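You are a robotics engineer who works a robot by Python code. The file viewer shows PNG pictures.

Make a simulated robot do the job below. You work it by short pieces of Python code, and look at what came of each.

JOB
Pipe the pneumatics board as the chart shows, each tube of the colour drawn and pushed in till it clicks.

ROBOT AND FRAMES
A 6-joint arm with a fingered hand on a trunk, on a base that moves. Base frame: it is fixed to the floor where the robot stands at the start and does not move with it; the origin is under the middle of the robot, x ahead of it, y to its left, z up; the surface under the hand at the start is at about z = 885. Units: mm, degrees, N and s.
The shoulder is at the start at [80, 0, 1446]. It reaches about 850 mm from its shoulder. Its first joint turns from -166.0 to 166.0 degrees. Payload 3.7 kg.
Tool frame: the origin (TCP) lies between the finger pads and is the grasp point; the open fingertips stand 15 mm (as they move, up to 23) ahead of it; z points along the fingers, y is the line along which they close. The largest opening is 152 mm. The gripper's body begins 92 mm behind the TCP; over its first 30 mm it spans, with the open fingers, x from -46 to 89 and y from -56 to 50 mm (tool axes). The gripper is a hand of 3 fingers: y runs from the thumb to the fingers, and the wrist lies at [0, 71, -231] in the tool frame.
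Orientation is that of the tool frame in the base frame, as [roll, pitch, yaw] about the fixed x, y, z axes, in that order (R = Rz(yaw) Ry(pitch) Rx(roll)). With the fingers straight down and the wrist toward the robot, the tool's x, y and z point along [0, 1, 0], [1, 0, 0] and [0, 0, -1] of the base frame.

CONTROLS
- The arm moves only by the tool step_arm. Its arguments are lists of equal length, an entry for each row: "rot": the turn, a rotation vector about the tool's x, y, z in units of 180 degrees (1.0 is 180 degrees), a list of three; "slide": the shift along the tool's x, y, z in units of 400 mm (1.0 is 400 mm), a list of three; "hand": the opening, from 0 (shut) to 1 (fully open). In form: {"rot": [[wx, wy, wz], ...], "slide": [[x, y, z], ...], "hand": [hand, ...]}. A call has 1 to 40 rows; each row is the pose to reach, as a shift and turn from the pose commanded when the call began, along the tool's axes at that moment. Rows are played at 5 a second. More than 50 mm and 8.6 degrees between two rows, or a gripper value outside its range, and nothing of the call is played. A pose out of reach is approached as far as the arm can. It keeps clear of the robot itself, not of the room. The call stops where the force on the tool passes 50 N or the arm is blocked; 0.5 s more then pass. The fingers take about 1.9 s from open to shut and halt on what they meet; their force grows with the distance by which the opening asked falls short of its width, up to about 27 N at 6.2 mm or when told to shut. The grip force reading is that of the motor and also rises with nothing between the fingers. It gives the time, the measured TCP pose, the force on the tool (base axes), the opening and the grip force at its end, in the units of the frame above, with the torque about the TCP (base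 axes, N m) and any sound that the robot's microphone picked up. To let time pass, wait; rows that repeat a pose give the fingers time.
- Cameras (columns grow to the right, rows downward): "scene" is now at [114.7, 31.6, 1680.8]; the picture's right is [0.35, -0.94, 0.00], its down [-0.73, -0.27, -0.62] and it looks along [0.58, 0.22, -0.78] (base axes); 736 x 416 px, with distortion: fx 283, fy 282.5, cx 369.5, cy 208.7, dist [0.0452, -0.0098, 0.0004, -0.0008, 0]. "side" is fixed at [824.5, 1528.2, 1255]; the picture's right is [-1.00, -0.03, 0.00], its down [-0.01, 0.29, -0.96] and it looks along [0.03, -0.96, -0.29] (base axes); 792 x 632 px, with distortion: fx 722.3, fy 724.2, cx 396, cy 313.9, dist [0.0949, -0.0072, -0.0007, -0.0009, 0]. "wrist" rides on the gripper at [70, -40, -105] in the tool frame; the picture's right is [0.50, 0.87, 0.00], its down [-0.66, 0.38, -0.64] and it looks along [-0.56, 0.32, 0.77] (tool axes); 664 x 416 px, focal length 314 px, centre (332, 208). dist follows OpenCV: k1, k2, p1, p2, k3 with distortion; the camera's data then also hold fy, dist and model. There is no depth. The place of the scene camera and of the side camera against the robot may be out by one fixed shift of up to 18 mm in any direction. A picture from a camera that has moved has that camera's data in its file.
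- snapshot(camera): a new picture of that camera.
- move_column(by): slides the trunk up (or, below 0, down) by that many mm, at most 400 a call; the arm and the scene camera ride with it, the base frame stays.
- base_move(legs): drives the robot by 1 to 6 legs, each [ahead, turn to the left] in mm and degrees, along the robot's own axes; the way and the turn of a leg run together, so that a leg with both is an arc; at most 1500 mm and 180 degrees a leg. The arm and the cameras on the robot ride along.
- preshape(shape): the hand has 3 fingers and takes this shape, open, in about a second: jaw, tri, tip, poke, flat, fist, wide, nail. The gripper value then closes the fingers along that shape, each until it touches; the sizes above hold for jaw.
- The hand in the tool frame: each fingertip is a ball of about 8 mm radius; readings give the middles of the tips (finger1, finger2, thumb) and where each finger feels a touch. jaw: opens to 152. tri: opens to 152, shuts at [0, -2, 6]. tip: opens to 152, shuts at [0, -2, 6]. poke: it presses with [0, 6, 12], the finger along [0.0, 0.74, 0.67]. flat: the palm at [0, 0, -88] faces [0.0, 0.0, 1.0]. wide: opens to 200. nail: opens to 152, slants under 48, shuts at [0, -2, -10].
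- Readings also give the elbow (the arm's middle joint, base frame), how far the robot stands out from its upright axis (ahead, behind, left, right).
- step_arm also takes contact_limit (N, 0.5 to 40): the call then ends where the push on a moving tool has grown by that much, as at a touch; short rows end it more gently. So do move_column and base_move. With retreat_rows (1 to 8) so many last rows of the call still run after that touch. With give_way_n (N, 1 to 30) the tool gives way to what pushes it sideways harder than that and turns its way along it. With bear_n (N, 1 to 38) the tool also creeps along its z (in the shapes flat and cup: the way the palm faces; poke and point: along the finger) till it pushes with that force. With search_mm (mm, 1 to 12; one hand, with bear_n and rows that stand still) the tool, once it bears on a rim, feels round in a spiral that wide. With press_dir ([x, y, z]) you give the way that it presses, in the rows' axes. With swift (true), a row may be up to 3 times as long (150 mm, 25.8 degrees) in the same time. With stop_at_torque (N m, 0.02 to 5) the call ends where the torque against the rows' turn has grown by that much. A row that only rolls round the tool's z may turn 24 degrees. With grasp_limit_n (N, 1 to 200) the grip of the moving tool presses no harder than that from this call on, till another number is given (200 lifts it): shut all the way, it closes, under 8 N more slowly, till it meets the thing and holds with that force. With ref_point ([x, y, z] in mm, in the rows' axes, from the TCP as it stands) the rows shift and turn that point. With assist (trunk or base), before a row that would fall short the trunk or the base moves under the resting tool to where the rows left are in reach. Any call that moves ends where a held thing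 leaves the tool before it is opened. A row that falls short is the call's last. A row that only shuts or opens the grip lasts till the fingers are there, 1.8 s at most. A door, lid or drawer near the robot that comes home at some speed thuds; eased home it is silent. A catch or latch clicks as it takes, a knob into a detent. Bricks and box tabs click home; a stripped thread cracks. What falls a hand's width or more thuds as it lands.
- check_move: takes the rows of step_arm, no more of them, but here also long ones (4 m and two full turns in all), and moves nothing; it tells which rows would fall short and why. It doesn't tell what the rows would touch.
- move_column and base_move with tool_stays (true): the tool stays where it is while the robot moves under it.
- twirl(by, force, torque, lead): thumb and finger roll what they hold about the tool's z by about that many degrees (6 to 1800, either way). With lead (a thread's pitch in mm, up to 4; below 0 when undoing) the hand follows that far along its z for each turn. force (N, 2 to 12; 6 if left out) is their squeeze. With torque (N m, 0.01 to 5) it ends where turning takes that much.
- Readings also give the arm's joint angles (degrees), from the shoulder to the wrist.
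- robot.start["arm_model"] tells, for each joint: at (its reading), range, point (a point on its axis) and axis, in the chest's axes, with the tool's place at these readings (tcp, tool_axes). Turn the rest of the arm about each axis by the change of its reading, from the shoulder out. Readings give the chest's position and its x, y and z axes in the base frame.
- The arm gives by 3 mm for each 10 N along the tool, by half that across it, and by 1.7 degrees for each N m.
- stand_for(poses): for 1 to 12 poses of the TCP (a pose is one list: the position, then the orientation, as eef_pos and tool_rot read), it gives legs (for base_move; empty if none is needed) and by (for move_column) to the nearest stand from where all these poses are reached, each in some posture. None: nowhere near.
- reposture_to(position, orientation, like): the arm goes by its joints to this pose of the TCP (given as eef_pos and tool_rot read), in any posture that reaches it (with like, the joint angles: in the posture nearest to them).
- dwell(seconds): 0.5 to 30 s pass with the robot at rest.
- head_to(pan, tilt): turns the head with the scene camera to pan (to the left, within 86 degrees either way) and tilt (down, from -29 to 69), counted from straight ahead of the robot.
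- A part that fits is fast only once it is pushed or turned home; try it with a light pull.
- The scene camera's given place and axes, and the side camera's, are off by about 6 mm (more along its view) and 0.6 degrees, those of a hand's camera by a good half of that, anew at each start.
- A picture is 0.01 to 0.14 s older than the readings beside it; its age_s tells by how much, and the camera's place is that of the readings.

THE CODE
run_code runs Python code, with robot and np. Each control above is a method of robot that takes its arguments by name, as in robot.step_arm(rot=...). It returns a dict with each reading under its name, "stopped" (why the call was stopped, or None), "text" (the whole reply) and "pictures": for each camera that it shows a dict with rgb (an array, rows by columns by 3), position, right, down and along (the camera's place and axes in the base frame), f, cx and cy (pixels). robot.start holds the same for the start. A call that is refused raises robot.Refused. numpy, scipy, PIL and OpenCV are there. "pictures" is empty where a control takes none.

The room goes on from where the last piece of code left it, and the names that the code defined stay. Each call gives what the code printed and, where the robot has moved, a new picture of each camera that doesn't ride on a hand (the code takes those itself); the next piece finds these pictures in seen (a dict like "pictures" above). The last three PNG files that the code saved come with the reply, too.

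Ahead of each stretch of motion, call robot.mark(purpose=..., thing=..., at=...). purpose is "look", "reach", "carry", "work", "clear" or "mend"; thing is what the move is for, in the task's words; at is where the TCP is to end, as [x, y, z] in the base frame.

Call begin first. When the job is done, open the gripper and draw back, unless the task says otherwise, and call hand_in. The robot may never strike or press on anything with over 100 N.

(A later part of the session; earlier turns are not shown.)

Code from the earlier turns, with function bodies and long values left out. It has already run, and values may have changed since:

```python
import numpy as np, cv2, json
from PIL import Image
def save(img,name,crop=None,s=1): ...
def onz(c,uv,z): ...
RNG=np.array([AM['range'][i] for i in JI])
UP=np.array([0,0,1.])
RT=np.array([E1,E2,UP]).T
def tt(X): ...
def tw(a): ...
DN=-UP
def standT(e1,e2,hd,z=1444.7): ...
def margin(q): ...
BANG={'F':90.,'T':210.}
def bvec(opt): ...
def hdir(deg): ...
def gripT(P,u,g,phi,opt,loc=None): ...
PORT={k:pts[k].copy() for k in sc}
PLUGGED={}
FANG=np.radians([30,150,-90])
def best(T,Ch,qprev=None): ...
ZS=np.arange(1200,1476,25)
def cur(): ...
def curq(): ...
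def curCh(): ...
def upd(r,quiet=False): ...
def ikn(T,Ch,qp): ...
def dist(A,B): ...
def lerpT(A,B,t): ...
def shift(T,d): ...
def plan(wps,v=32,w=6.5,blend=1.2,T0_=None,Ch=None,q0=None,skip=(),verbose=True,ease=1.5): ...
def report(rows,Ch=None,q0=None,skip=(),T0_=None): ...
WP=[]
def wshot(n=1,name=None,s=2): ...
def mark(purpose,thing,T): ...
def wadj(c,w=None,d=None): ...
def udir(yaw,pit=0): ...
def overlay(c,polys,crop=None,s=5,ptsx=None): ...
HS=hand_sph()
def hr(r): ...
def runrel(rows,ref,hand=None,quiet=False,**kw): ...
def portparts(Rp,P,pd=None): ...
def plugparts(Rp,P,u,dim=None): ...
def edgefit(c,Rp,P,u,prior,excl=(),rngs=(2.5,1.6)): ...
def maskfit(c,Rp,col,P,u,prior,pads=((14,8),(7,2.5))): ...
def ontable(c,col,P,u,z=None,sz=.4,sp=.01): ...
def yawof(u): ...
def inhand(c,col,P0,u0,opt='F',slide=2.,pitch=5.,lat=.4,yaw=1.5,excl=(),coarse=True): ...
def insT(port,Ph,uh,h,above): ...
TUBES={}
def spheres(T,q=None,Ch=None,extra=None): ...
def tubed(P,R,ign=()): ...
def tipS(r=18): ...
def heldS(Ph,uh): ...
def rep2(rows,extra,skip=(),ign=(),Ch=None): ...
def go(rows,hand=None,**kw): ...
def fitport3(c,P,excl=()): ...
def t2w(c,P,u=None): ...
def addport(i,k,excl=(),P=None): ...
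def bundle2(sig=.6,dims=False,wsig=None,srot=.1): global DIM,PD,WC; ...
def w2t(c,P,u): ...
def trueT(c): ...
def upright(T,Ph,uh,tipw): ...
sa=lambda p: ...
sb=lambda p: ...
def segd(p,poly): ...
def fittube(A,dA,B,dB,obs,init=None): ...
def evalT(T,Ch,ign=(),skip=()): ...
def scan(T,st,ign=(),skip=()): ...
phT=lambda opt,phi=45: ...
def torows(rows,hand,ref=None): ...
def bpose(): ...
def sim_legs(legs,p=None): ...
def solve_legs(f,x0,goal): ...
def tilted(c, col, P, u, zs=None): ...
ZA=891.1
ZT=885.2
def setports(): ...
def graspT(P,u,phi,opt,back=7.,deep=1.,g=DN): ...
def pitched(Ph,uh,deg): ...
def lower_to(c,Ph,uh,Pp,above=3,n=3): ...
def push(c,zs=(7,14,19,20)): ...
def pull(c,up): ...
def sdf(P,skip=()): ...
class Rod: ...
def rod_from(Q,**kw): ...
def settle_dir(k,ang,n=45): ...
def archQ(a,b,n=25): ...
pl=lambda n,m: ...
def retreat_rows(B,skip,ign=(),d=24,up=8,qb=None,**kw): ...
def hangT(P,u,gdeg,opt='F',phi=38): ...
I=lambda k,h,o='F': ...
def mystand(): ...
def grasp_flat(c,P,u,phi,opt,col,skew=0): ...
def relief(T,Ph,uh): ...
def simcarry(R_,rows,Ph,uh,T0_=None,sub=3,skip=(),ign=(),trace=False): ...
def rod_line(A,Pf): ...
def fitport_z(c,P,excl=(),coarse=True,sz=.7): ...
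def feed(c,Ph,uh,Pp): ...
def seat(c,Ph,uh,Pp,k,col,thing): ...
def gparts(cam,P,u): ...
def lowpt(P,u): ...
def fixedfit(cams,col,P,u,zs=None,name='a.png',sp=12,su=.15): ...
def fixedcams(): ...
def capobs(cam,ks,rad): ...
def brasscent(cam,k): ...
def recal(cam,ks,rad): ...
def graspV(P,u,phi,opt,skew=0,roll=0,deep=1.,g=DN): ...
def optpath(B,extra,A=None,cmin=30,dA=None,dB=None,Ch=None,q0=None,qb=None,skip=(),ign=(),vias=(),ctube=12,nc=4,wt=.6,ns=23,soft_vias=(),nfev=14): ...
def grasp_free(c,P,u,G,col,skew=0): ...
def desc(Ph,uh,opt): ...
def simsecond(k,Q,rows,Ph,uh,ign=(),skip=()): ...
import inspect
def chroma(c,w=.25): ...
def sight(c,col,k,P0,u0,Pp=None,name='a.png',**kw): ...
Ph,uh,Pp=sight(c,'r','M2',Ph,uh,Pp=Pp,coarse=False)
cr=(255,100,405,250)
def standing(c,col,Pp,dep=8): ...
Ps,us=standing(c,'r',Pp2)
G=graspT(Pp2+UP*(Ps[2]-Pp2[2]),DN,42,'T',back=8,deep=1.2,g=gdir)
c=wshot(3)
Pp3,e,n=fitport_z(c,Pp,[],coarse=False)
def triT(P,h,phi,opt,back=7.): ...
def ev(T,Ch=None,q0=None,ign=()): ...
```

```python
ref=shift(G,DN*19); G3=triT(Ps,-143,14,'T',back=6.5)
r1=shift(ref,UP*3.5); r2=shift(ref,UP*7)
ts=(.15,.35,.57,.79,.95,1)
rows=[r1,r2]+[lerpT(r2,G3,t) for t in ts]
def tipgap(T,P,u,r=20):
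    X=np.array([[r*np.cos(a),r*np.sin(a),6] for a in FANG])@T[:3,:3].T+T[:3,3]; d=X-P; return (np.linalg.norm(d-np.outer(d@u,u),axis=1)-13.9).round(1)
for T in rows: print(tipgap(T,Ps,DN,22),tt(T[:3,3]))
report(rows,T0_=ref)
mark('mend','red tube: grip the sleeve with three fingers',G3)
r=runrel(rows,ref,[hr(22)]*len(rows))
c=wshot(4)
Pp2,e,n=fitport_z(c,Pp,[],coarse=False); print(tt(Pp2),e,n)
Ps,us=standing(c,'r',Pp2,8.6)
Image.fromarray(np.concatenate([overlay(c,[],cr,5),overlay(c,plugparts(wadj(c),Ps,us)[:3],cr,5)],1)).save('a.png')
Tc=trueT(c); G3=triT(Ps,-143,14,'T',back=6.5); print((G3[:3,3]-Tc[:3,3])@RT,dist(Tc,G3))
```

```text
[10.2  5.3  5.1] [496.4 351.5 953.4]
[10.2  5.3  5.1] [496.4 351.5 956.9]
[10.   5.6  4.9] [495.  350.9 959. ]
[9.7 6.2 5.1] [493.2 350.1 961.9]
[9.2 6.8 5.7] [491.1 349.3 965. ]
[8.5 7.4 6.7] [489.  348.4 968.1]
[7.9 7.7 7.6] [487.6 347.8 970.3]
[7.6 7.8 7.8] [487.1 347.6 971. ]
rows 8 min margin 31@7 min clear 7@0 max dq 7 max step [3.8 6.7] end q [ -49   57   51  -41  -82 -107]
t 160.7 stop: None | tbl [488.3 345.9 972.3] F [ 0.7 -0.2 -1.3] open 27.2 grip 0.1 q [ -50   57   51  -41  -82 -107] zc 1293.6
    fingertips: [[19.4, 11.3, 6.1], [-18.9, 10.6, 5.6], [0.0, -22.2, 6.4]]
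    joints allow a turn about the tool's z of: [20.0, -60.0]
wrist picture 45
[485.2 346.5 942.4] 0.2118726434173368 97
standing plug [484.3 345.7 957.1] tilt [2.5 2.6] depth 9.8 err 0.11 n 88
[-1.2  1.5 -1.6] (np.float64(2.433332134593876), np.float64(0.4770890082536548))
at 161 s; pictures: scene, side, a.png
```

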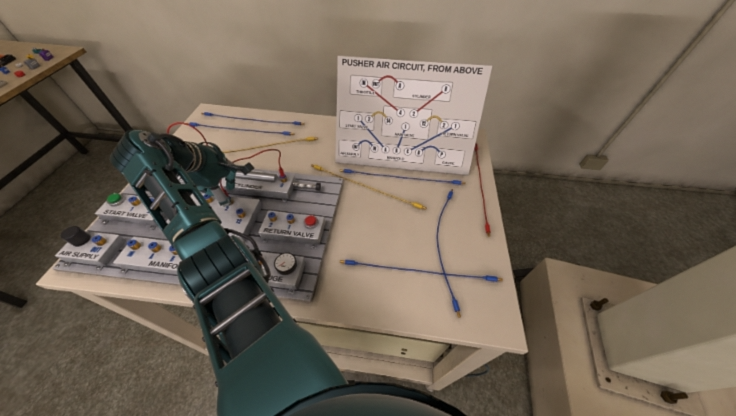

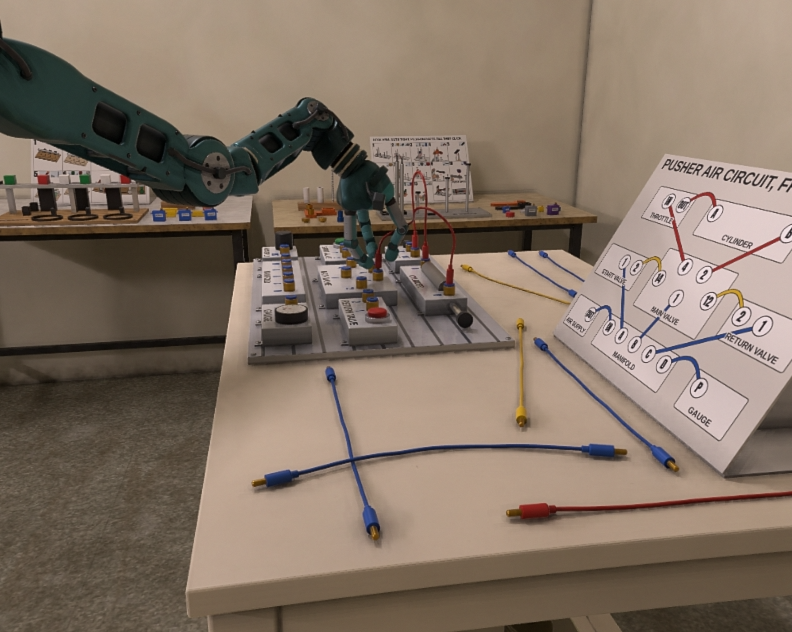

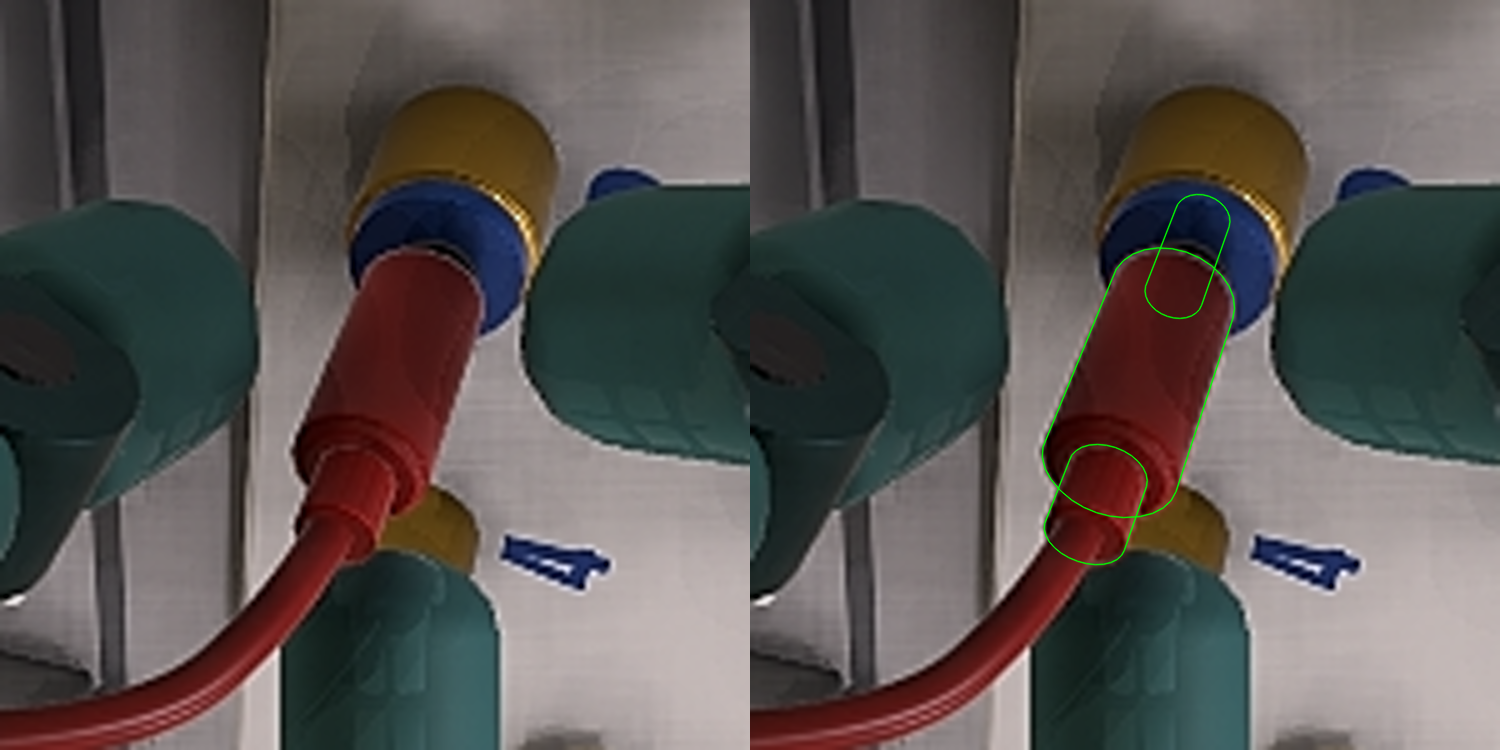

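```python
G3=triT(np.r_[Pp2[:2]*.6+Ps[:2]*.4,Ps[2]],-143,14,'T',back=6.5)
r=runrel([lerpT(Tc,G3,.7),G3,G3,G3],Tc,[hr(20),hr(16),0,0])
c=wshot(2); ims=[overlay(c,[],(250,90,400,240),3)]
if r['gripper_force']>18:
    mark('work','red tube into main valve port 2',Pp+UP*18)
    z0=trueT(c)[2,3]; c,r=push(c,(6,12,16,17)); ims.append(overlay(c,[],(250,90,400,240),3))
    if 'snap' in r['text'] or 'click' in r['text']:
        defl=17-(z0-trueT(c)[2,3]); c,r=pull(c,defl+4); ims.append(overlay(c,[],(250,90,400,240),3)); PLUGGED['M2']='r'
Image.fromarray(np.concatenate(ims,1)).save('b.png')
```

```text
t 165.9 stop: None | tbl [487.3 347.5 968.9] F [ 1.1  0.7 -0.2] open 6.1 grip 26.9 q [ -49   57   52  -41  -82 -108] zc 1293.6
    mean force: [0.67, 0.8, 0.13]
    fingertips: [[8.5, 4.8, 4.5], [-10.3, 6.6, 5.4], [-0.2, -9.7, 5.8]]
    touch: [[5.5, 2.6, 7.3], [-6.1, 3.3, 5.1], [-1.3, -6.5, 5.3]]
    joints allow a turn about the tool's z of: [30.0, -50.0]
wrist picture 46
t 166.8 stop: None | tbl [488.  347.4 963.9] F [ 2.2  2.4 14.2] open 6.7 grip 26.7 q [ -49   56   51  -41  -81 -106] zc 1293.7
    fingertips: [[8.5, 4.8, 4.5], [-10.3, 6.6, 5.4], [-0.2, -9.7, 5.8]]
    touch: [[4.8, 3.4, 6.4], [-6.2, 3.1, 4.2], [-1.1, -5.4, 4.9]]
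    joints allow a turn about the tool's z of: [20.0, -50.0]
    heard: snap
wrist picture 47
moved [-0.1  1.4 -4.9]
t 167.6 stop: None | tbl [487.  348.1 965.4] F [ 1.5  1.6 -0.4] open 6.6 grip 27.6 q [ -49   56   52  -41  -82 -107] zc 1293.0
    fingertips: [[8.5, 4.8, 4.5], [-10.3, 6.6, 5.4], [-0.2, -9.7, 5.8]]
    touch: [[5.4, 2.7, 6.5], [-5.9, 3.0, 4.6], [-0.7, -5.3, 4.8]]
    joints allow a turn about the tool's z of: [30.0, -50.0]
wrist picture 48
moved [ 0.6 -1.   0.5]
at 168 s; pictures: scene, side, b.png
```

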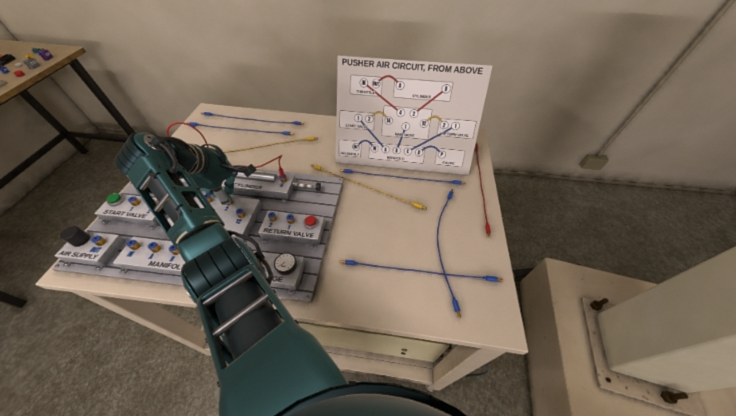

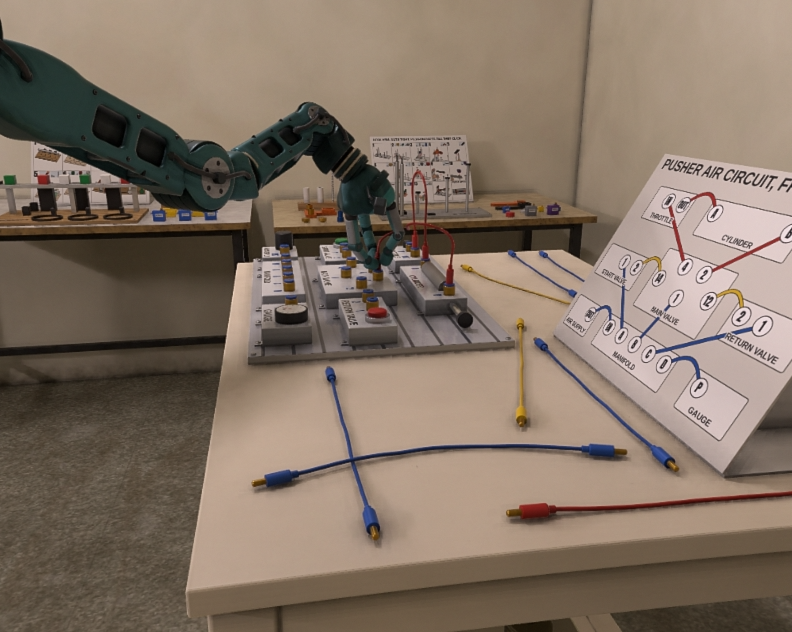

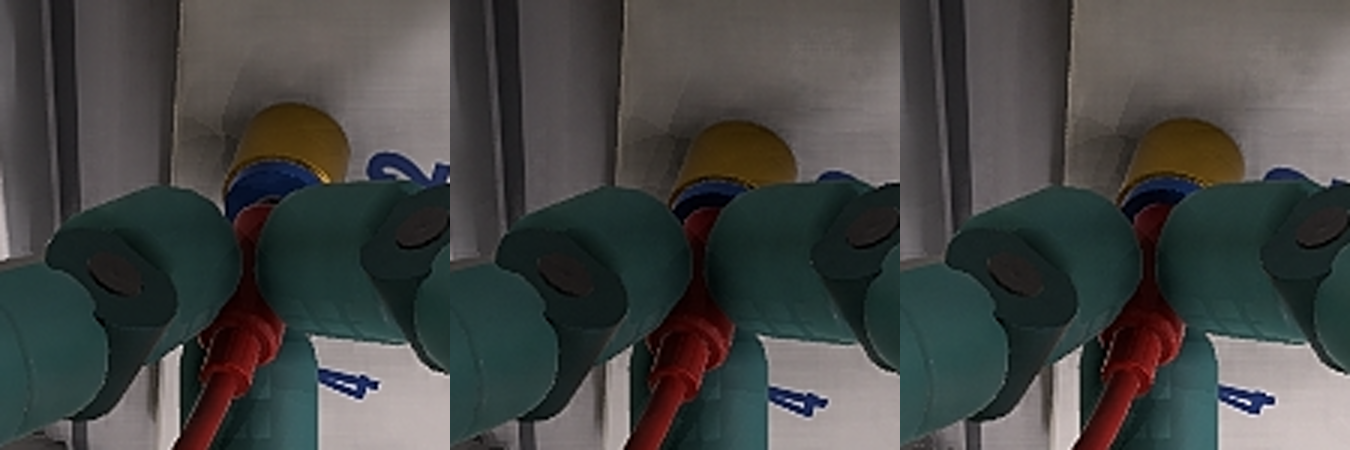

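```python
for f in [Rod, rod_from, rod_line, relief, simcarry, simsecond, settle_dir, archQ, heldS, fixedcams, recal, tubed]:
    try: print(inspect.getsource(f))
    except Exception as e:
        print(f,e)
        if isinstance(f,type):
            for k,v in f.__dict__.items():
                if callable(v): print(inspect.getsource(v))
print(mystand(),ZS)
```

```text
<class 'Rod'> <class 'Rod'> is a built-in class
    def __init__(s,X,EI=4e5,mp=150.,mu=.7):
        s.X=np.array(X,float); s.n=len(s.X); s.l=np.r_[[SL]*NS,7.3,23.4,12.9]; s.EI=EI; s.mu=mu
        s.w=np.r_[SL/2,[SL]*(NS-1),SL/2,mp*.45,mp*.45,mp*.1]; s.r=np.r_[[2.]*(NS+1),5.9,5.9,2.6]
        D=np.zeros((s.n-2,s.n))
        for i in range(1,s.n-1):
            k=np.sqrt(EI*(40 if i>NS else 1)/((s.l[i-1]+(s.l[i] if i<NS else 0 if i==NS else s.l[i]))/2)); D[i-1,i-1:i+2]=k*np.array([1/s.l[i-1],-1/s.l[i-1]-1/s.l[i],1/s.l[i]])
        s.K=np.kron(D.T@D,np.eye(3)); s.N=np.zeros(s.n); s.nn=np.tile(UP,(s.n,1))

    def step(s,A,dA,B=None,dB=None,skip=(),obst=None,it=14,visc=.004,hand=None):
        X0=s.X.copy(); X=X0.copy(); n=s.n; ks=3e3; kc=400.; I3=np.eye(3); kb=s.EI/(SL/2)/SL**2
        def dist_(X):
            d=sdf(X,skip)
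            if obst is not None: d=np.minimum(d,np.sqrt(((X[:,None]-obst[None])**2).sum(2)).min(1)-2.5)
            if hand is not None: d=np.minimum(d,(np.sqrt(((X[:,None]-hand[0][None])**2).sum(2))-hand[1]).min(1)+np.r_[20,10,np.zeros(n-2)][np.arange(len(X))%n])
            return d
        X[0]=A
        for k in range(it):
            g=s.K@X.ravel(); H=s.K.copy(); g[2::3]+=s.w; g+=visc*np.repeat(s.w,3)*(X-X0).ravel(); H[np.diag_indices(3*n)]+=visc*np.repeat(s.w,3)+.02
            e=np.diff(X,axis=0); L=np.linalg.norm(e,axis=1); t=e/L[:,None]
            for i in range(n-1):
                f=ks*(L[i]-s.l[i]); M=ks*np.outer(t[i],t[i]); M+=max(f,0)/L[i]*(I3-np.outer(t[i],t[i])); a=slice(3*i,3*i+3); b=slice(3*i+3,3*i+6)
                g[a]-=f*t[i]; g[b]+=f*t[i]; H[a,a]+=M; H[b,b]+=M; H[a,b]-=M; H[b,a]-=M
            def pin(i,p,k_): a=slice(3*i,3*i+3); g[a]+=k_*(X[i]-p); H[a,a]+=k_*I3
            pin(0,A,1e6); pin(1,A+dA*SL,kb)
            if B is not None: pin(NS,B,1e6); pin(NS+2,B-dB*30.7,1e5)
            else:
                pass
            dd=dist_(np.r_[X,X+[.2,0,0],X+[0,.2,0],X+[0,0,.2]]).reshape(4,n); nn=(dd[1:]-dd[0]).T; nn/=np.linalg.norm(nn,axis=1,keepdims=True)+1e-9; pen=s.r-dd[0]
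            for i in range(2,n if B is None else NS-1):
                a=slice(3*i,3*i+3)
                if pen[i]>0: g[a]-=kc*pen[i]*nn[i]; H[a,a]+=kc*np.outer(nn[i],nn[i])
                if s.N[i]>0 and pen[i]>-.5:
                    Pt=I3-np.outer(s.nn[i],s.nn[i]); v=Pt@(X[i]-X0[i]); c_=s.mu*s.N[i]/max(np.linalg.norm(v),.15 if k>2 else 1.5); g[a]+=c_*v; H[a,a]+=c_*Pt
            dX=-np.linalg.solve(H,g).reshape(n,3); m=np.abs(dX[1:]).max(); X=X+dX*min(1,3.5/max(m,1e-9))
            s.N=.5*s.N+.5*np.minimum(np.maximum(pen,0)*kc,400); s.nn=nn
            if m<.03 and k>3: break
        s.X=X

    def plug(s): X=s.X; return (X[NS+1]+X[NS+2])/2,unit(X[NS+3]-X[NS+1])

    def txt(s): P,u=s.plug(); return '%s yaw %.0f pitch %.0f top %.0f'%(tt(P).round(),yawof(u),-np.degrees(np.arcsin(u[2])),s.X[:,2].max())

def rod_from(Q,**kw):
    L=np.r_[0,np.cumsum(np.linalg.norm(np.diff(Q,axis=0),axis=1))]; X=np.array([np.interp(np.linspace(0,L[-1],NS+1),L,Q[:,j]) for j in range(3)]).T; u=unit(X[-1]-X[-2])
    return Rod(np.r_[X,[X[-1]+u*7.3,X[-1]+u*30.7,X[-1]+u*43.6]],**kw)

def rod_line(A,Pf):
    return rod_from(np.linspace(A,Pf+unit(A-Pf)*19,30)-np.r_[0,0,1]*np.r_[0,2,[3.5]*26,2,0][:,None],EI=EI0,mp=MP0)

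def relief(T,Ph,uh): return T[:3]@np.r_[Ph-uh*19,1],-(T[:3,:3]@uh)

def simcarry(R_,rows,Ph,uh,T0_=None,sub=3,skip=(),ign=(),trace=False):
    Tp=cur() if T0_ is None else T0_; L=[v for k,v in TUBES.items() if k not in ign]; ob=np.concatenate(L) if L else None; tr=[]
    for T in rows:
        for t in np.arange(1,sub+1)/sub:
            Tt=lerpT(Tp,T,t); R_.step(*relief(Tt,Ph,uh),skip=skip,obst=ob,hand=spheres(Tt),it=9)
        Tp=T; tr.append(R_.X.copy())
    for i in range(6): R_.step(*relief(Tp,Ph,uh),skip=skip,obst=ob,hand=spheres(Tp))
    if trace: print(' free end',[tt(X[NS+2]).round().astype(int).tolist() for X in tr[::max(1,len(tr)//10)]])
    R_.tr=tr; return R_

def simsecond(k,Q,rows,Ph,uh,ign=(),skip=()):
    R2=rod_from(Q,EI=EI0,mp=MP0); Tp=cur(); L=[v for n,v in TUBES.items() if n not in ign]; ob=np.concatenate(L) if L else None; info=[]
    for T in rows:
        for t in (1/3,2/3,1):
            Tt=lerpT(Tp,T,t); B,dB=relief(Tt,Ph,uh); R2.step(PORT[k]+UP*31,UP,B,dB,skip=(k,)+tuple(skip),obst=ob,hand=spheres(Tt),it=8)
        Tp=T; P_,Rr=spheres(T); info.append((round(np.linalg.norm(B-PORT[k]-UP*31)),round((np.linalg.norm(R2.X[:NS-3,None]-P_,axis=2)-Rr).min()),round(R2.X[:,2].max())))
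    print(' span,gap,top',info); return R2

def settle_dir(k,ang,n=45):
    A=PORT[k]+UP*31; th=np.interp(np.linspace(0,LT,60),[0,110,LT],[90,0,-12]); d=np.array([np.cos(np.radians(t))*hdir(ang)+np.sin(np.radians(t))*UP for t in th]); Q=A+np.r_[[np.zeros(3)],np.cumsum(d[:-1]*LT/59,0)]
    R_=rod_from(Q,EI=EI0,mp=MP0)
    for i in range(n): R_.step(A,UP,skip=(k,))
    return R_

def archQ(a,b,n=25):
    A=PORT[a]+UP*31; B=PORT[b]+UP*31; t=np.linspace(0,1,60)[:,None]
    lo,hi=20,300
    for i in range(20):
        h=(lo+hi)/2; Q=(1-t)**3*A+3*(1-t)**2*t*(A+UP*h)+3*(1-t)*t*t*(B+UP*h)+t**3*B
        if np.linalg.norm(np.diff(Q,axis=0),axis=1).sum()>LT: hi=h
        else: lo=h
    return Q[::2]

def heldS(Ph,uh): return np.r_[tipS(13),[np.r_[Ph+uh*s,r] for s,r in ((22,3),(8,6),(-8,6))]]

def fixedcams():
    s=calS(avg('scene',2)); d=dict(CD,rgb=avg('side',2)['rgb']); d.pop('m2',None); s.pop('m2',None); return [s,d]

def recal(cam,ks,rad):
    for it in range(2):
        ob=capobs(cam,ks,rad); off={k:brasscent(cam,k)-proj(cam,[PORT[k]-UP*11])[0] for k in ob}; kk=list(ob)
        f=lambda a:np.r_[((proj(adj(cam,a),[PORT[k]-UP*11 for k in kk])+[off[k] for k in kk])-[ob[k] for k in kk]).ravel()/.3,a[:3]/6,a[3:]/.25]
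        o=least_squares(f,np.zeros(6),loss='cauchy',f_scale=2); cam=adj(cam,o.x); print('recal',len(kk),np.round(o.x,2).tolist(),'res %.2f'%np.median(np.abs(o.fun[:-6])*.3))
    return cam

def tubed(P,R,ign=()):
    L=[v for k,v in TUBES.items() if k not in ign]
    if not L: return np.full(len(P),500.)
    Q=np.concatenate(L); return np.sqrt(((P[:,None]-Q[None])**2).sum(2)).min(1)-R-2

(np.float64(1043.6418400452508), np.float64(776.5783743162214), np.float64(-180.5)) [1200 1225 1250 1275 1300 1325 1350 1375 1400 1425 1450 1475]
at 168 s; pictures: none, as the robot has not moved
```

```python
cams=fixedcams(); s,d=cams
s=recal(s,['R1','R2','P','M12','M1','CB','TI','SUP','IN','A','B'],5); cams[0]=s
save(s['rgb'],'c.png',(280,130,540,340),5)
for nm,px in (('bB_n',(601,452)),('bB_f',(279,478)),('bA_r',(331,376)),('bA_l',(372,522)),('yL_l',(521,414)),('bC_l',(664,457)),('rB_f',(537,511))):
    print(nm,tt(onz(d,px,ZA)))
```

```text
recal 6 [-8.26, 6.58, 3.47, 0.06, 0.11, 0.01] res 0.08
recal 8 [-0.95, 0.26, 0.17, 0.01, -0.03, 0.06] res 0.07
bB_n [[352.9 946.6 891.1]]
bB_f [[673.4 940.4 891.1]]
bA_r [[601.9 697.2 891.1]]
bA_l [[ 597.9 1027.9  891.1]]
yL_l [[401.5 848.5 891.1]]
bC_l [[296.6 966.  891.1]]
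rB_f [[ 454.6 1036.6  891.1]]
at 168 s; pictures: c.png
```

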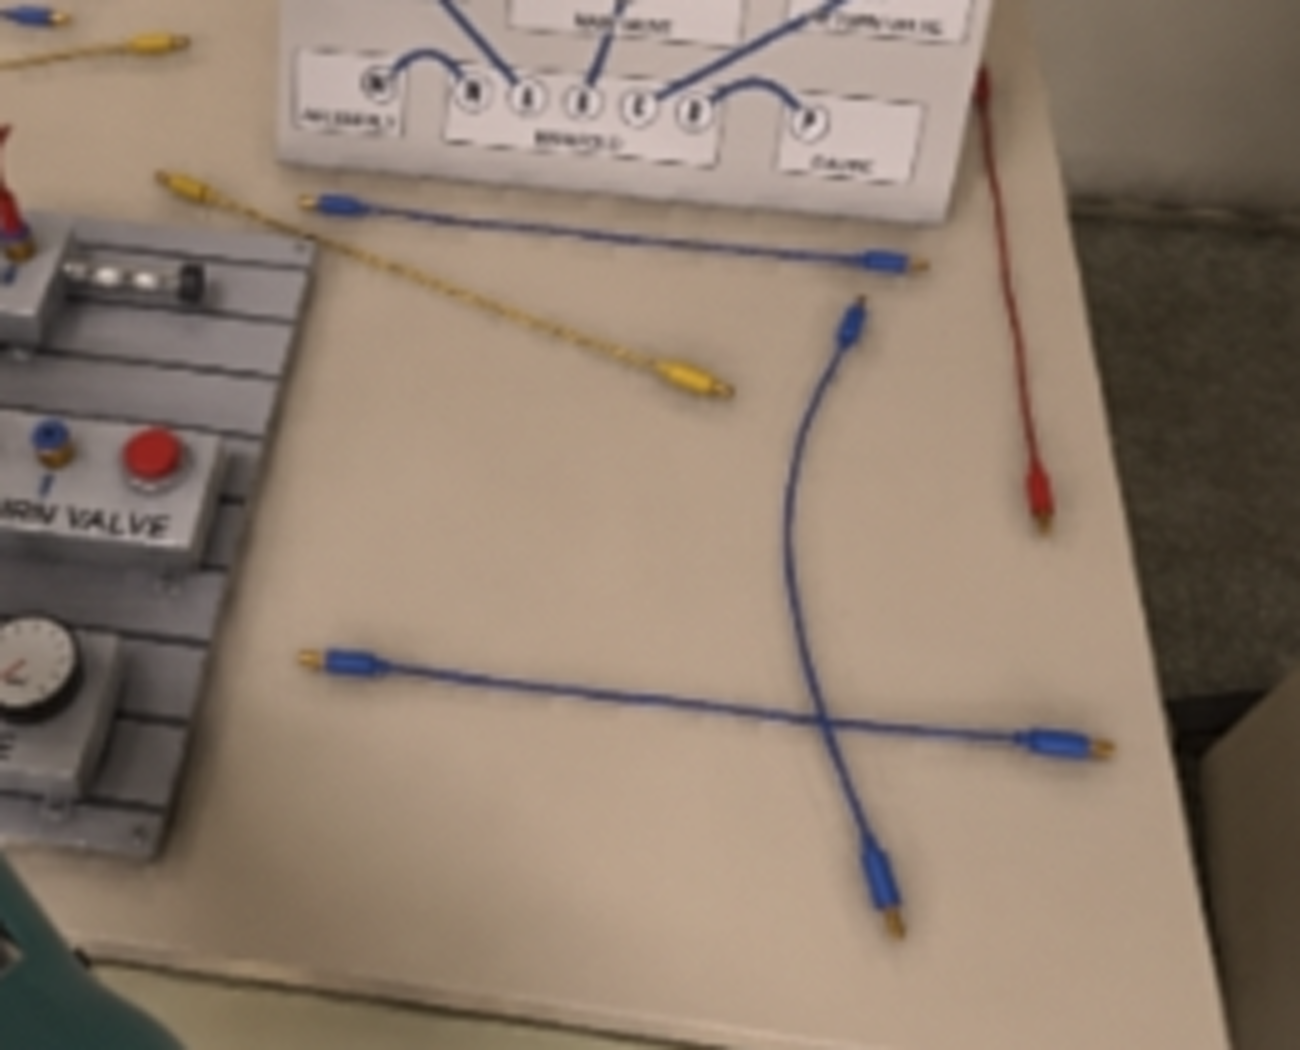

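```python
LP={}
for nm,col,e,yw in (('bB_n','b',(351,946),160),('bB_f','b',(673,940),15),('bA_r','b',(601,692),-90),('bA_l','b',(598,1026),90),('yL_l','y',(401,847),70),('bC_l','b',(297,964),90),('rB_f','r',(455,1035),0)):
    print(nm,end=' '); LP[nm]=fixedfit(cams,col,tw([e[0],e[1],ZA]),udir(yw),zs=ZT,name='a.png' if nm=='bB_n' else 'z.png')
st=mystand()
for k in ('M1','B','R2','M12','R1','C','P','D'):
    print(k,{h:scan(I(k,h,'F'),st,ign=('r2',)) for h in range(-180,180,30) if scan(I(k,h,'F'),st,ign=('r2',))})
for nm in LP:
    P,u=LP[nm]; print(nm,'F',scan(graspT(P,u,39,'F'),st),'T',scan(graspT(P,u,39,'T'),st))
```

```text
bB_n plug at [349.4 938.6 889. ] yaw 161.9 pitch 0.5
bB_f plug at [673.7 937.6 890.1] yaw 15.2 pitch 0.1
bA_r plug at [602.1 688.7 890.3] yaw -89.7 pitch -0.0
bA_l plug at [ 599.4 1023.8  893.4] yaw 89.1 pitch -7.5
yL_l plug at [402.1 849.9 892.3] yaw 70.6 pitch 4.3
bC_l plug at [298.6 962.4 892.1] yaw 83.8 pitch -6.0
rB_f plug at [ 455.6 1033.4  889.7] yaw -0.9 pitch -0.0
M1 {-180: '1300-1400 c14 t152', -150: '1350-1475 c19 t152', -120: '1350-1475 c21 t136', -90: '1325-1425 c6 t115', -60: '1200-1225 c9 t97'}
B {-180: '1350-1450 c35 t253', -150: '1375-1475 c28 t241', -120: '1400-1475 c21 t223', -90: '1375-1475 c5 t201', -60: '1325-1425 c24 t179', 150: '1225-1300 c28 t238'}
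R2 {-180: '1425-1475 c23 t211', -150: '1425-1475 c28 t228', -120: '1425-1475 c21 t239', -90: '1400-1475 c4 t224', -60: '1350-1425 c25 t204', -30: '1225-1275 c39 t184', 120: '1325-1400 c21 t124', 150: '1375-1475 c26 t188'}
M12 {-180: '1375-1475 c22 t159', -150: '1400-1475 c25 t174', -120: '1400-1475 c21 t169', -90: '1350-1475 c3 t154', -60: '1275-1350 c25 t131', 150: '1300-1400 c21 t137'}
R1 {-180: '1425-1475 c18 t246', -150: '1450-1475 c22 t265', -120: '1425-1475 c19 t280', -90: '1400-1475 c7 t266', -60: '1350-1475 c20 t248', -30: '1275-1350 c44 t226', 90: '1275-1350 c17 t122', 120: '1350-1475 c21 t150', 150: '1400-1475 c28 t216'}
C {-180: '1400-1475 c35 t255', -150: '1425-1475 c28 t254', -120: '1425-1475 c21 t239', -90: '1400-1475 c15 t215', -60: '1375-1475 c24 t200', -30: '1300-1375 c21 t159', 120: '1200-1225 c21 t217', 150: '1325-1425 c28 t240'}
P {-180: '1450-1475 c36 t311', -150: '1475-1475 c29 t326', -120: '1475-1475 c12 t320', -90: '1450-1475 c5 t304', -60: '1450-1475 c13 t281', -30: '1400-1475 c21 t262', 0: '1375-1450 c21 t220', 90: '1375-1475 c5 t184', 120: '1425-1475 c21 t241', 150: '1450-1475 c32 t289'}
D {-180: '1425-1475 c35 t266', -150: '1450-1475 c32 t275', -120: '1450-1475 c21 t260', -90: '1425-1475 c5 t239', -60: '1400-1475 c25 t220', -30: '1350-1450 c23 t189', 0: '1250-1300 c21 t150', 90: '1200-1225 c5 t161', 120: '1325-1400 c21 t227', 150: '1375-1475 c28 t249'}
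bB_n F 1250-1400 c13 t169 T 1200-1450 c13 t166
bB_f F None T 1400-1475 c13 t201
bA_r F None T None
bA_l F 1225-1425 c9 t155 T 1200-1475 c8 t237
yL_l F None T 1200-1250 c20 t66
bC_l F None T None
rB_f F None T None
at 168 s; pictures: a.png, z.png
```

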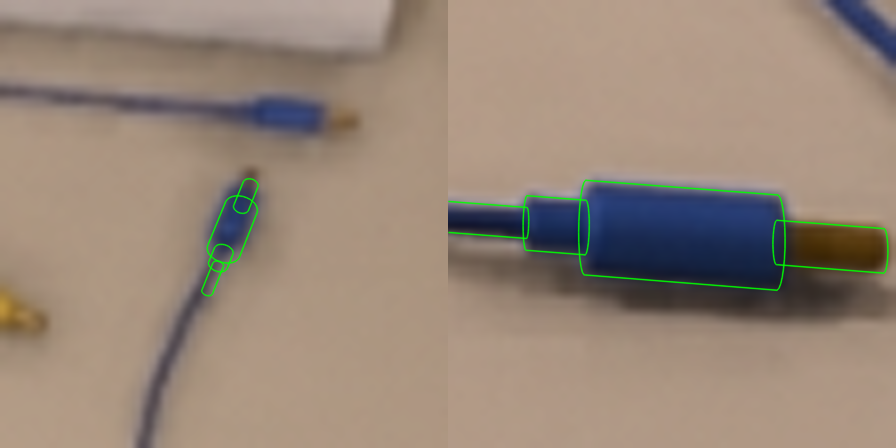

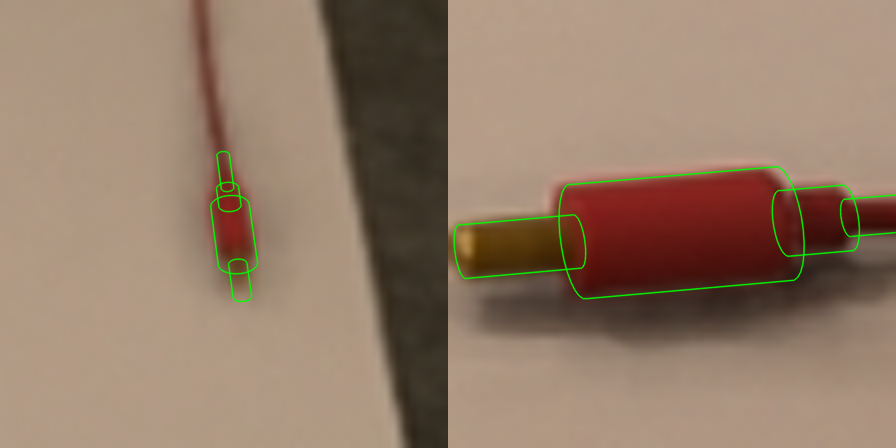

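```python
TUBES['r2']=archQ('CB','M2')
Pn,un=LP['bB_n']; Pn=np.r_[Pn[:2],ZA]; un=udir(yawof(un))
st=mystand()
for z in (1340,1365,1390,1415):
    Ch=standT(*st,z); print(z,'pick',evalT(graspT(Pn,un,39,'F'),Ch),'M1',[(h,evalT(I('M1',h),Ch)) for h in (-80,-90,-100,-110)])
    print('     hang',[(g,evalT(hangT(tw([760,318,841]),udir(0,65),g),Ch)) for g in (150,180,-150,-120)],'B',[(h,evalT(I('B',h),Ch)) for h in (165,180,-160)])
print(HS)
T=I('M1',-90); P_,R_=spheres(T); print((sdf(P_)-R_).round())
```

```text
1340 pick (52, 15, 398) M1 [(-80, (17, 3, -3)), (-90, (13, 6, -2)), (-100, (9, 15, 2)), (-110, (7, 21, 10))]
     hang [(150, (-99, -3, 228)), (180, (7, 11, 231)), (-150, (-1, -3, 214)), (-120, (-2, -13, 183))] B [(165, (15, 33, 162)), (180, (8, 35, 155)), (-160, (2, 32, 145))]
1365 pick (30, 15, 398) M1 [(-80, (19, 3, -3)), (-90, (18, 6, -2)), (-100, (14, 15, 2)), (-110, (12, 21, 10))]
     hang [(150, (-99, -3, 228)), (180, (13, 11, 231)), (-150, (4, -3, 214)), (-120, (3, -13, 183))] B [(165, (20, 33, 162)), (180, (12, 35, 155)), (-160, (7, 32, 145))]
1390 pick (13, 15, 398) M1 [(-80, (10, 3, -3)), (-90, (23, 6, -2)), (-100, (19, 15, 2)), (-110, (17, 21, 10))]
     hang [(150, (-99, -3, 228)), (180, (19, 11, 231)), (-150, (9, -3, 214)), (-120, (9, -13, 183))] B [(165, (14, 33, 162)), (180, (18, 35, 155)), (-160, (11, 32, 145))]
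1415 pick (6, 15, 398) M1 [(-80, (-99, 3, -3)), (-90, (17, 6, -2)), (-100, (25, 15, 2)), (-110, (22, 21, 10))]
     hang [(150, (-99, -3, 228)), (180, (13, 11, 231)), (-150, (15, -3, 214)), (-120, (15, -13, 183))] B [(165, (-4, 33, 162)), (180, (23, 35, 155)), (-160, (16, 32, 145))]
[[  27.7   16.   -13.    10. ]
 [  35.9   20.7  -29.    10. ]
 [  44.1   25.4  -46.    12. ]
 [  40.3   23.2  -68.    12. ]
 [  35.5   20.5  -90.    12. ]
 [ -27.7   16.   -13.    10. ]
 [ -35.9   20.7  -29.    10. ]
 [ -44.1   25.4  -46.    12. ]
 [ -40.3   23.2  -68.    12. ]
 [ -35.5   20.5  -90.    12. ]
 [   0.   -32.   -13.    10. ]
 [   0.   -41.4  -29.    10. ]
 [   0.   -50.9  -46.    12. ]
 [   0.   -46.5  -68.    12. ]
 [   0.   -41.   -90.    12. ]
 [  34.     0.  -108.    17. ]
 [  26.     0.  -130.    20. ]
 [  29.4   17.  -108.    17. ]
 [  22.5   13.  -130.    20. ]
 [  17.    29.4 -108.    17. ]
 [  13.    22.5 -130.    20. ]
 [   0.    34.  -108.    17. ]
 [   0.    26.  -130.    20. ]
 [ -17.    29.4 -108.    17. ]
 [ -13.    22.5 -130.    20. ]
 [ -29.4   17.  -108.    17. ]
 [ -22.5   13.  -130.    20. ]
 [ -34.     0.  -108.    17. ]
 [ -26.     0.  -130.    20. ]
 [ -29.4  -17.  -108.    17. ]
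 [ -22.5  -13.  -130.    20. ]
 [ -17.   -29.4 -108.    17. ]
 [ -13.   -22.5 -130.    20. ]
 [  -0.   -34.  -108.    17. ]
 [  -0.   -26.  -130.    20. ]
 [  17.   -29.4 -108.    17. ]
 [  13.   -22.5 -130.    20. ]
 [  29.4  -17.  -108.    17. ]
 [  22.5  -13.  -130.    20. ]
 [  73.   -42.  -110.    20. ]
 [  55.   -35.  -125.    18. ]
 [   0.    51.4 -207.6   37. ]
 [   0.    32.1 -184.6   37. ]
 [   0.    12.8 -161.7   37. ]
 [   0.    70.7 -230.6   46. ]]
[ 32.  50.  67.  83.  95.  16.  14.  23.  39.  58.  12.   5.   6.  25.  47.  88.  99.  96. 105.  93. 104.  86.  99.  78.  94.  70.  89.  67.  87.  68.  86.
  61.  81.  61.  79.  67.  84.  77.  91.  62.  83. 159. 133. 109. 178.]
at 168 s; pictures: none, as the robot has not moved
```

```python
T=cur(); bk=hdir(37)
rows=[shift(T,DN*2),shift(T,bk*3+UP*1),shift(T,bk*12+UP*12),shift(T,bk*22+UP*28),shift(T,bk*27+UP*38)]
for X in rows: print(tipgap(X,Pp,DN,20))
mark('clear','red tube, seated in main valve port 2',rows[-1])
r=go(rows,hr(20))
r=upd(robot.move_column(by=1385-curCh()[2,3]))
cams=fixedcams(); save(cams[1]['rgb'],'a.png',(330,130,490,310),5); save(cams[0]['rgb'],'b.png',(130,100,330,260),5)
```

```text
[5.  5.2 7.3]
[8.  3.8 6. ]
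[17.   2.3  4.7]
[27.   6.   8.1]
[32.   9.3 11.1]
t 169.1 stop: None | tbl [ 509.7  367.  1005.9] F [ 0.8 -0.1 -0.7] open 25.9 grip 0.1 q [ -50   53   68  -41  -92 -115] zc 1293.8
    fingertips: [[18.1, 10.3, 6.9], [-18.1, 9.6, 6.0], [-0.1, -22.1, 6.1]]
    joints allow a turn about the tool's z of: [60.0, -50.0]
t 170.7 stop: None | tbl [ 509.7  364.1 1096.8] F [ 0.3  1.2 -0.8] open 24.1 grip 0.1 q [ -50   53   68  -41  -92 -115] zc 1384.0
    fingertips: [[18.1, 10.3, 6.9], [-18.1, 9.6, 6.0], [0.0, -20.1, 5.7]]
at 171 s; pictures: scene, side, a.png, b.png
```

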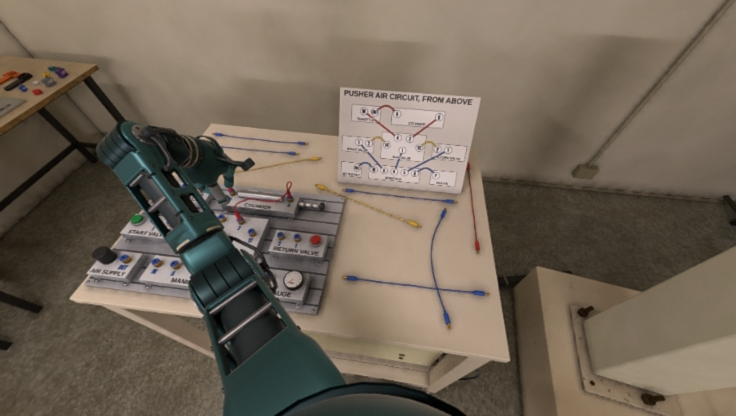

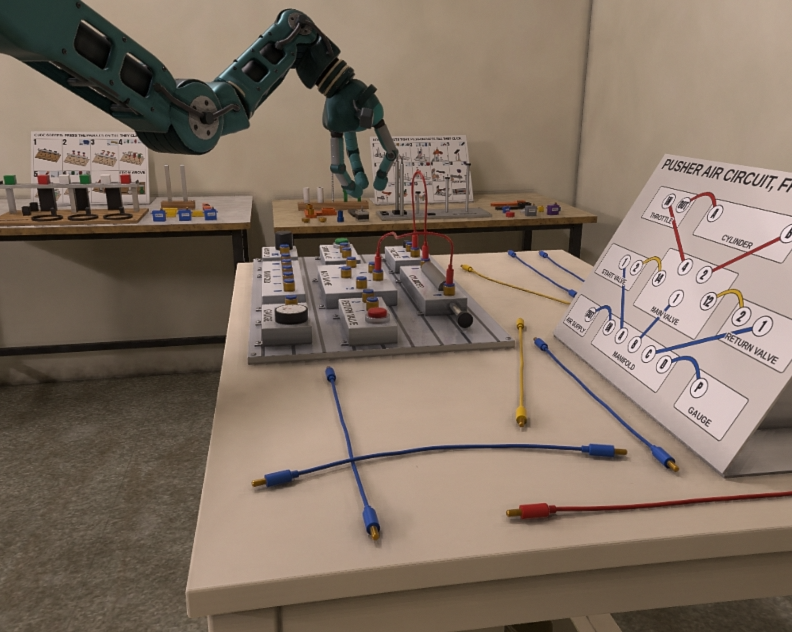

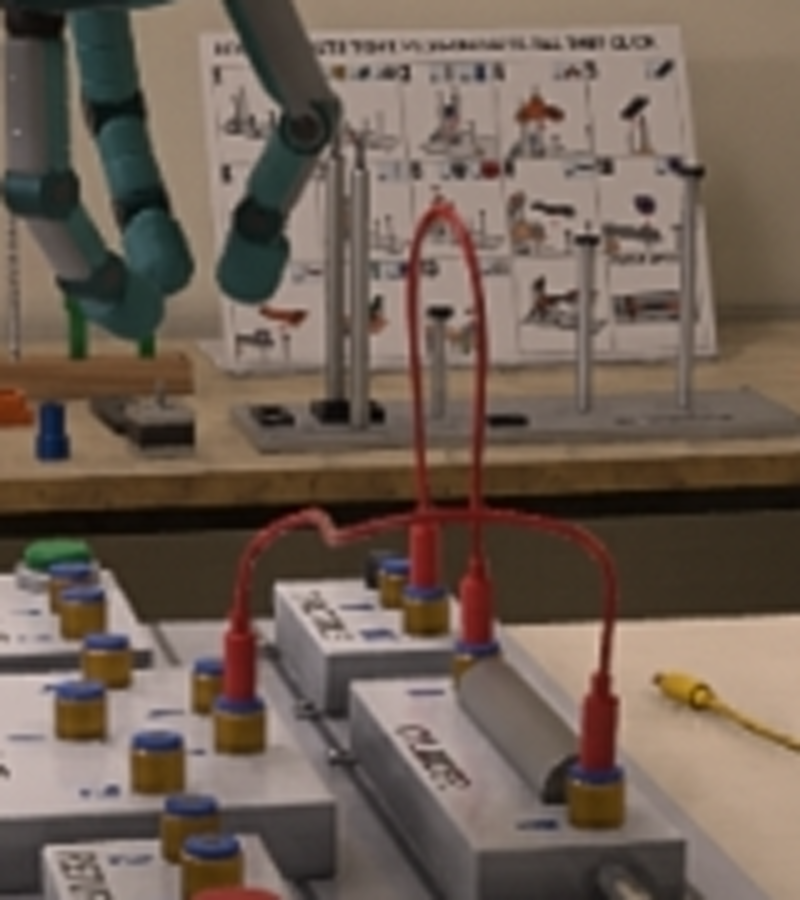

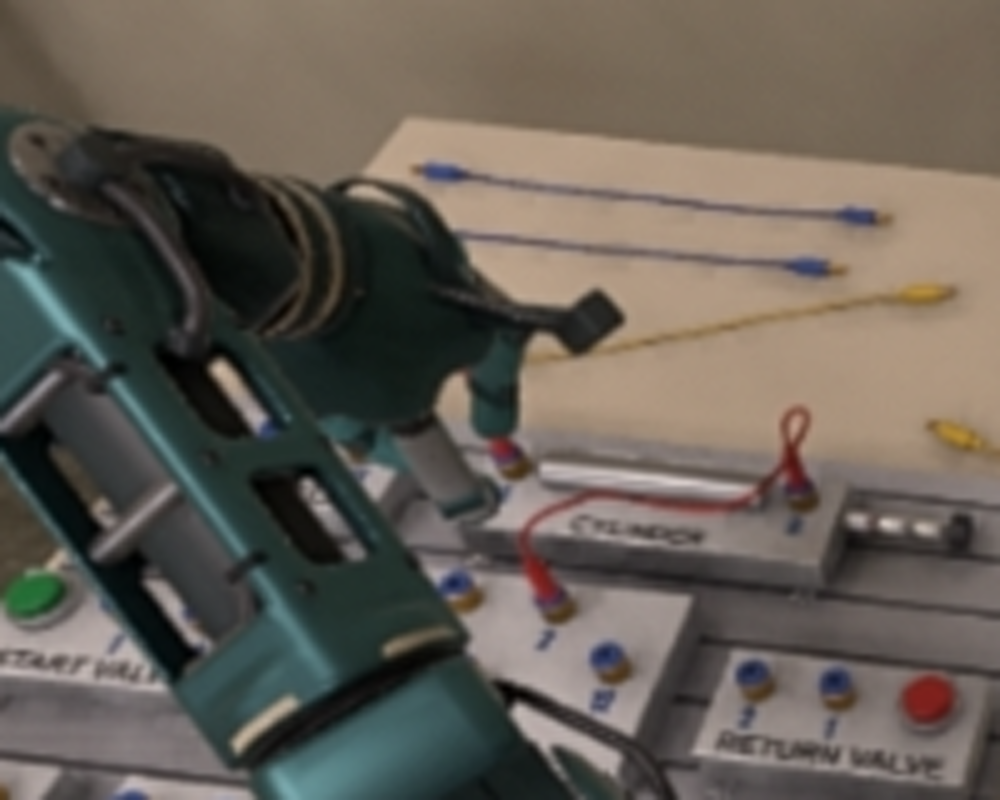

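```python
s=recal(cams[0],['R1','R2','P','M12','SUP','IN','A','B','M4'],5); cams[0]=s
zp=lambda L,o,k:[(o[0]+(x+.5)/k-.5,o[1]+(y+.5)/k-.5) for x,y in L]
ps=zp([(530,560),(524,540),(540,515),(580,497),(620,497),(680,505),(730,505),(770,485),(800,440),(805,415),(795,410),(785,420),(788,445)],(130,100),5)
pd=zp([(240,600),(250,555),(280,525),(315,515),(335,540),(370,528),(420,518),(480,515),(550,522),(595,545),(608,580),(605,650)],(330,130),5)
init=tw(np.array([[470,345,1015],[450,400,1015],[450,465,1010],[410,490,1020],[385,470,1020]],float))
TUBES['r2']=fittube(PORT['M2']+UP*31,UP,PORT['CB']+UP*31,UP,[(s,ps),(cams[1],pd)],init=init)
G=graspT(Pn,un,39,'F',deep=0); B=shift(G,UP*24)
print(best(B,curCh()),curq())
wps=optpath(B,tipS(22),dB=DN,cmin=50,ctube=40,wt=1.5)
rows=plan(wps,blend=.8); rep2(rows,tipS(20))
```

```text
recal 4 [-4.99, 7.33, 5.57, 0.08, 0.16, -0.13] res 0.09
recal 7 [-0.16, -0.25, 2.1, 0.12, 0.07, 0.1] res 0.11
tube [[487, 346, 974], [474, 357, 1004], [463, 389, 1012], [466, 429, 1013], [469, 465, 1023], [444, 491, 1031], [406, 488, 1027], [387, 468, 1003]] len 296 cost 21
(array([ 12.3,  19.3,  66.2,  45. ,   7.8, 135.1]), np.float64(36.85361472195382)) [ -49.9   52.9   68.1  -40.8  -91.7 -115.3]
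rows 23 min margin 23@1 min clear 28@22 max dq 10 max step [32.   6.3] end q [  12   19   66 -135   -8  -45]
 path [[507, 369, 1097], [470, 451, 1093], [437, 541, 1085], [410, 632, 1071], [390, 723, 1048], [375, 812, 1016], [362, 898, 977], [358, 935, 930]]
 clear [110, 110, 116, 126, 116, 112, 116, 127, 133, 133, 137, 139, 124, 106, 94, 92, 98, 85, 71, 54, 37, 25, 22]
 tubes [75, 73, 62, 50, 42, 39, 44, 57, 66, 79, 100, 117, 115, 122, 138, 161, 190, 222, 259, 298, 328, 345, 348]
at 171 s; pictures: none, as the robot has not moved
```

```python
mark('reach','blue tube (for main valve 1 to manifold B)',G)
r=go(rows,hr(20))
c=wshot(3); P,u=ontable(c,'b',Pn,un)
Image.fromarray(np.concatenate([overlay(c,[],(260,70,420,230),4),overlay(c,plugparts(wadj(c),P,u),(260,70,420,230),4)],1)).save('a.png')
```

```text
t 175.8 stop: None | tbl [355.5 936.4 925.5] F [ 0.7 -0.6  0.1] open 24.0 grip 0.0 q [  12   20   65 -136   -8  -44] zc 1384.0
    fingertips: [[18.1, 10.3, 6.9], [-18.1, 9.6, 6.0], [0.0, -20.1, 5.7]]
    joints allow a turn about the tool's z of: [0.0, 0.0]
wrist picture 49
plug at [349.  940.2 891.3] yaw 162.3 pitch -0.1 err 0.21 n 59
at 176 s; pictures: scene, side, a.png
```

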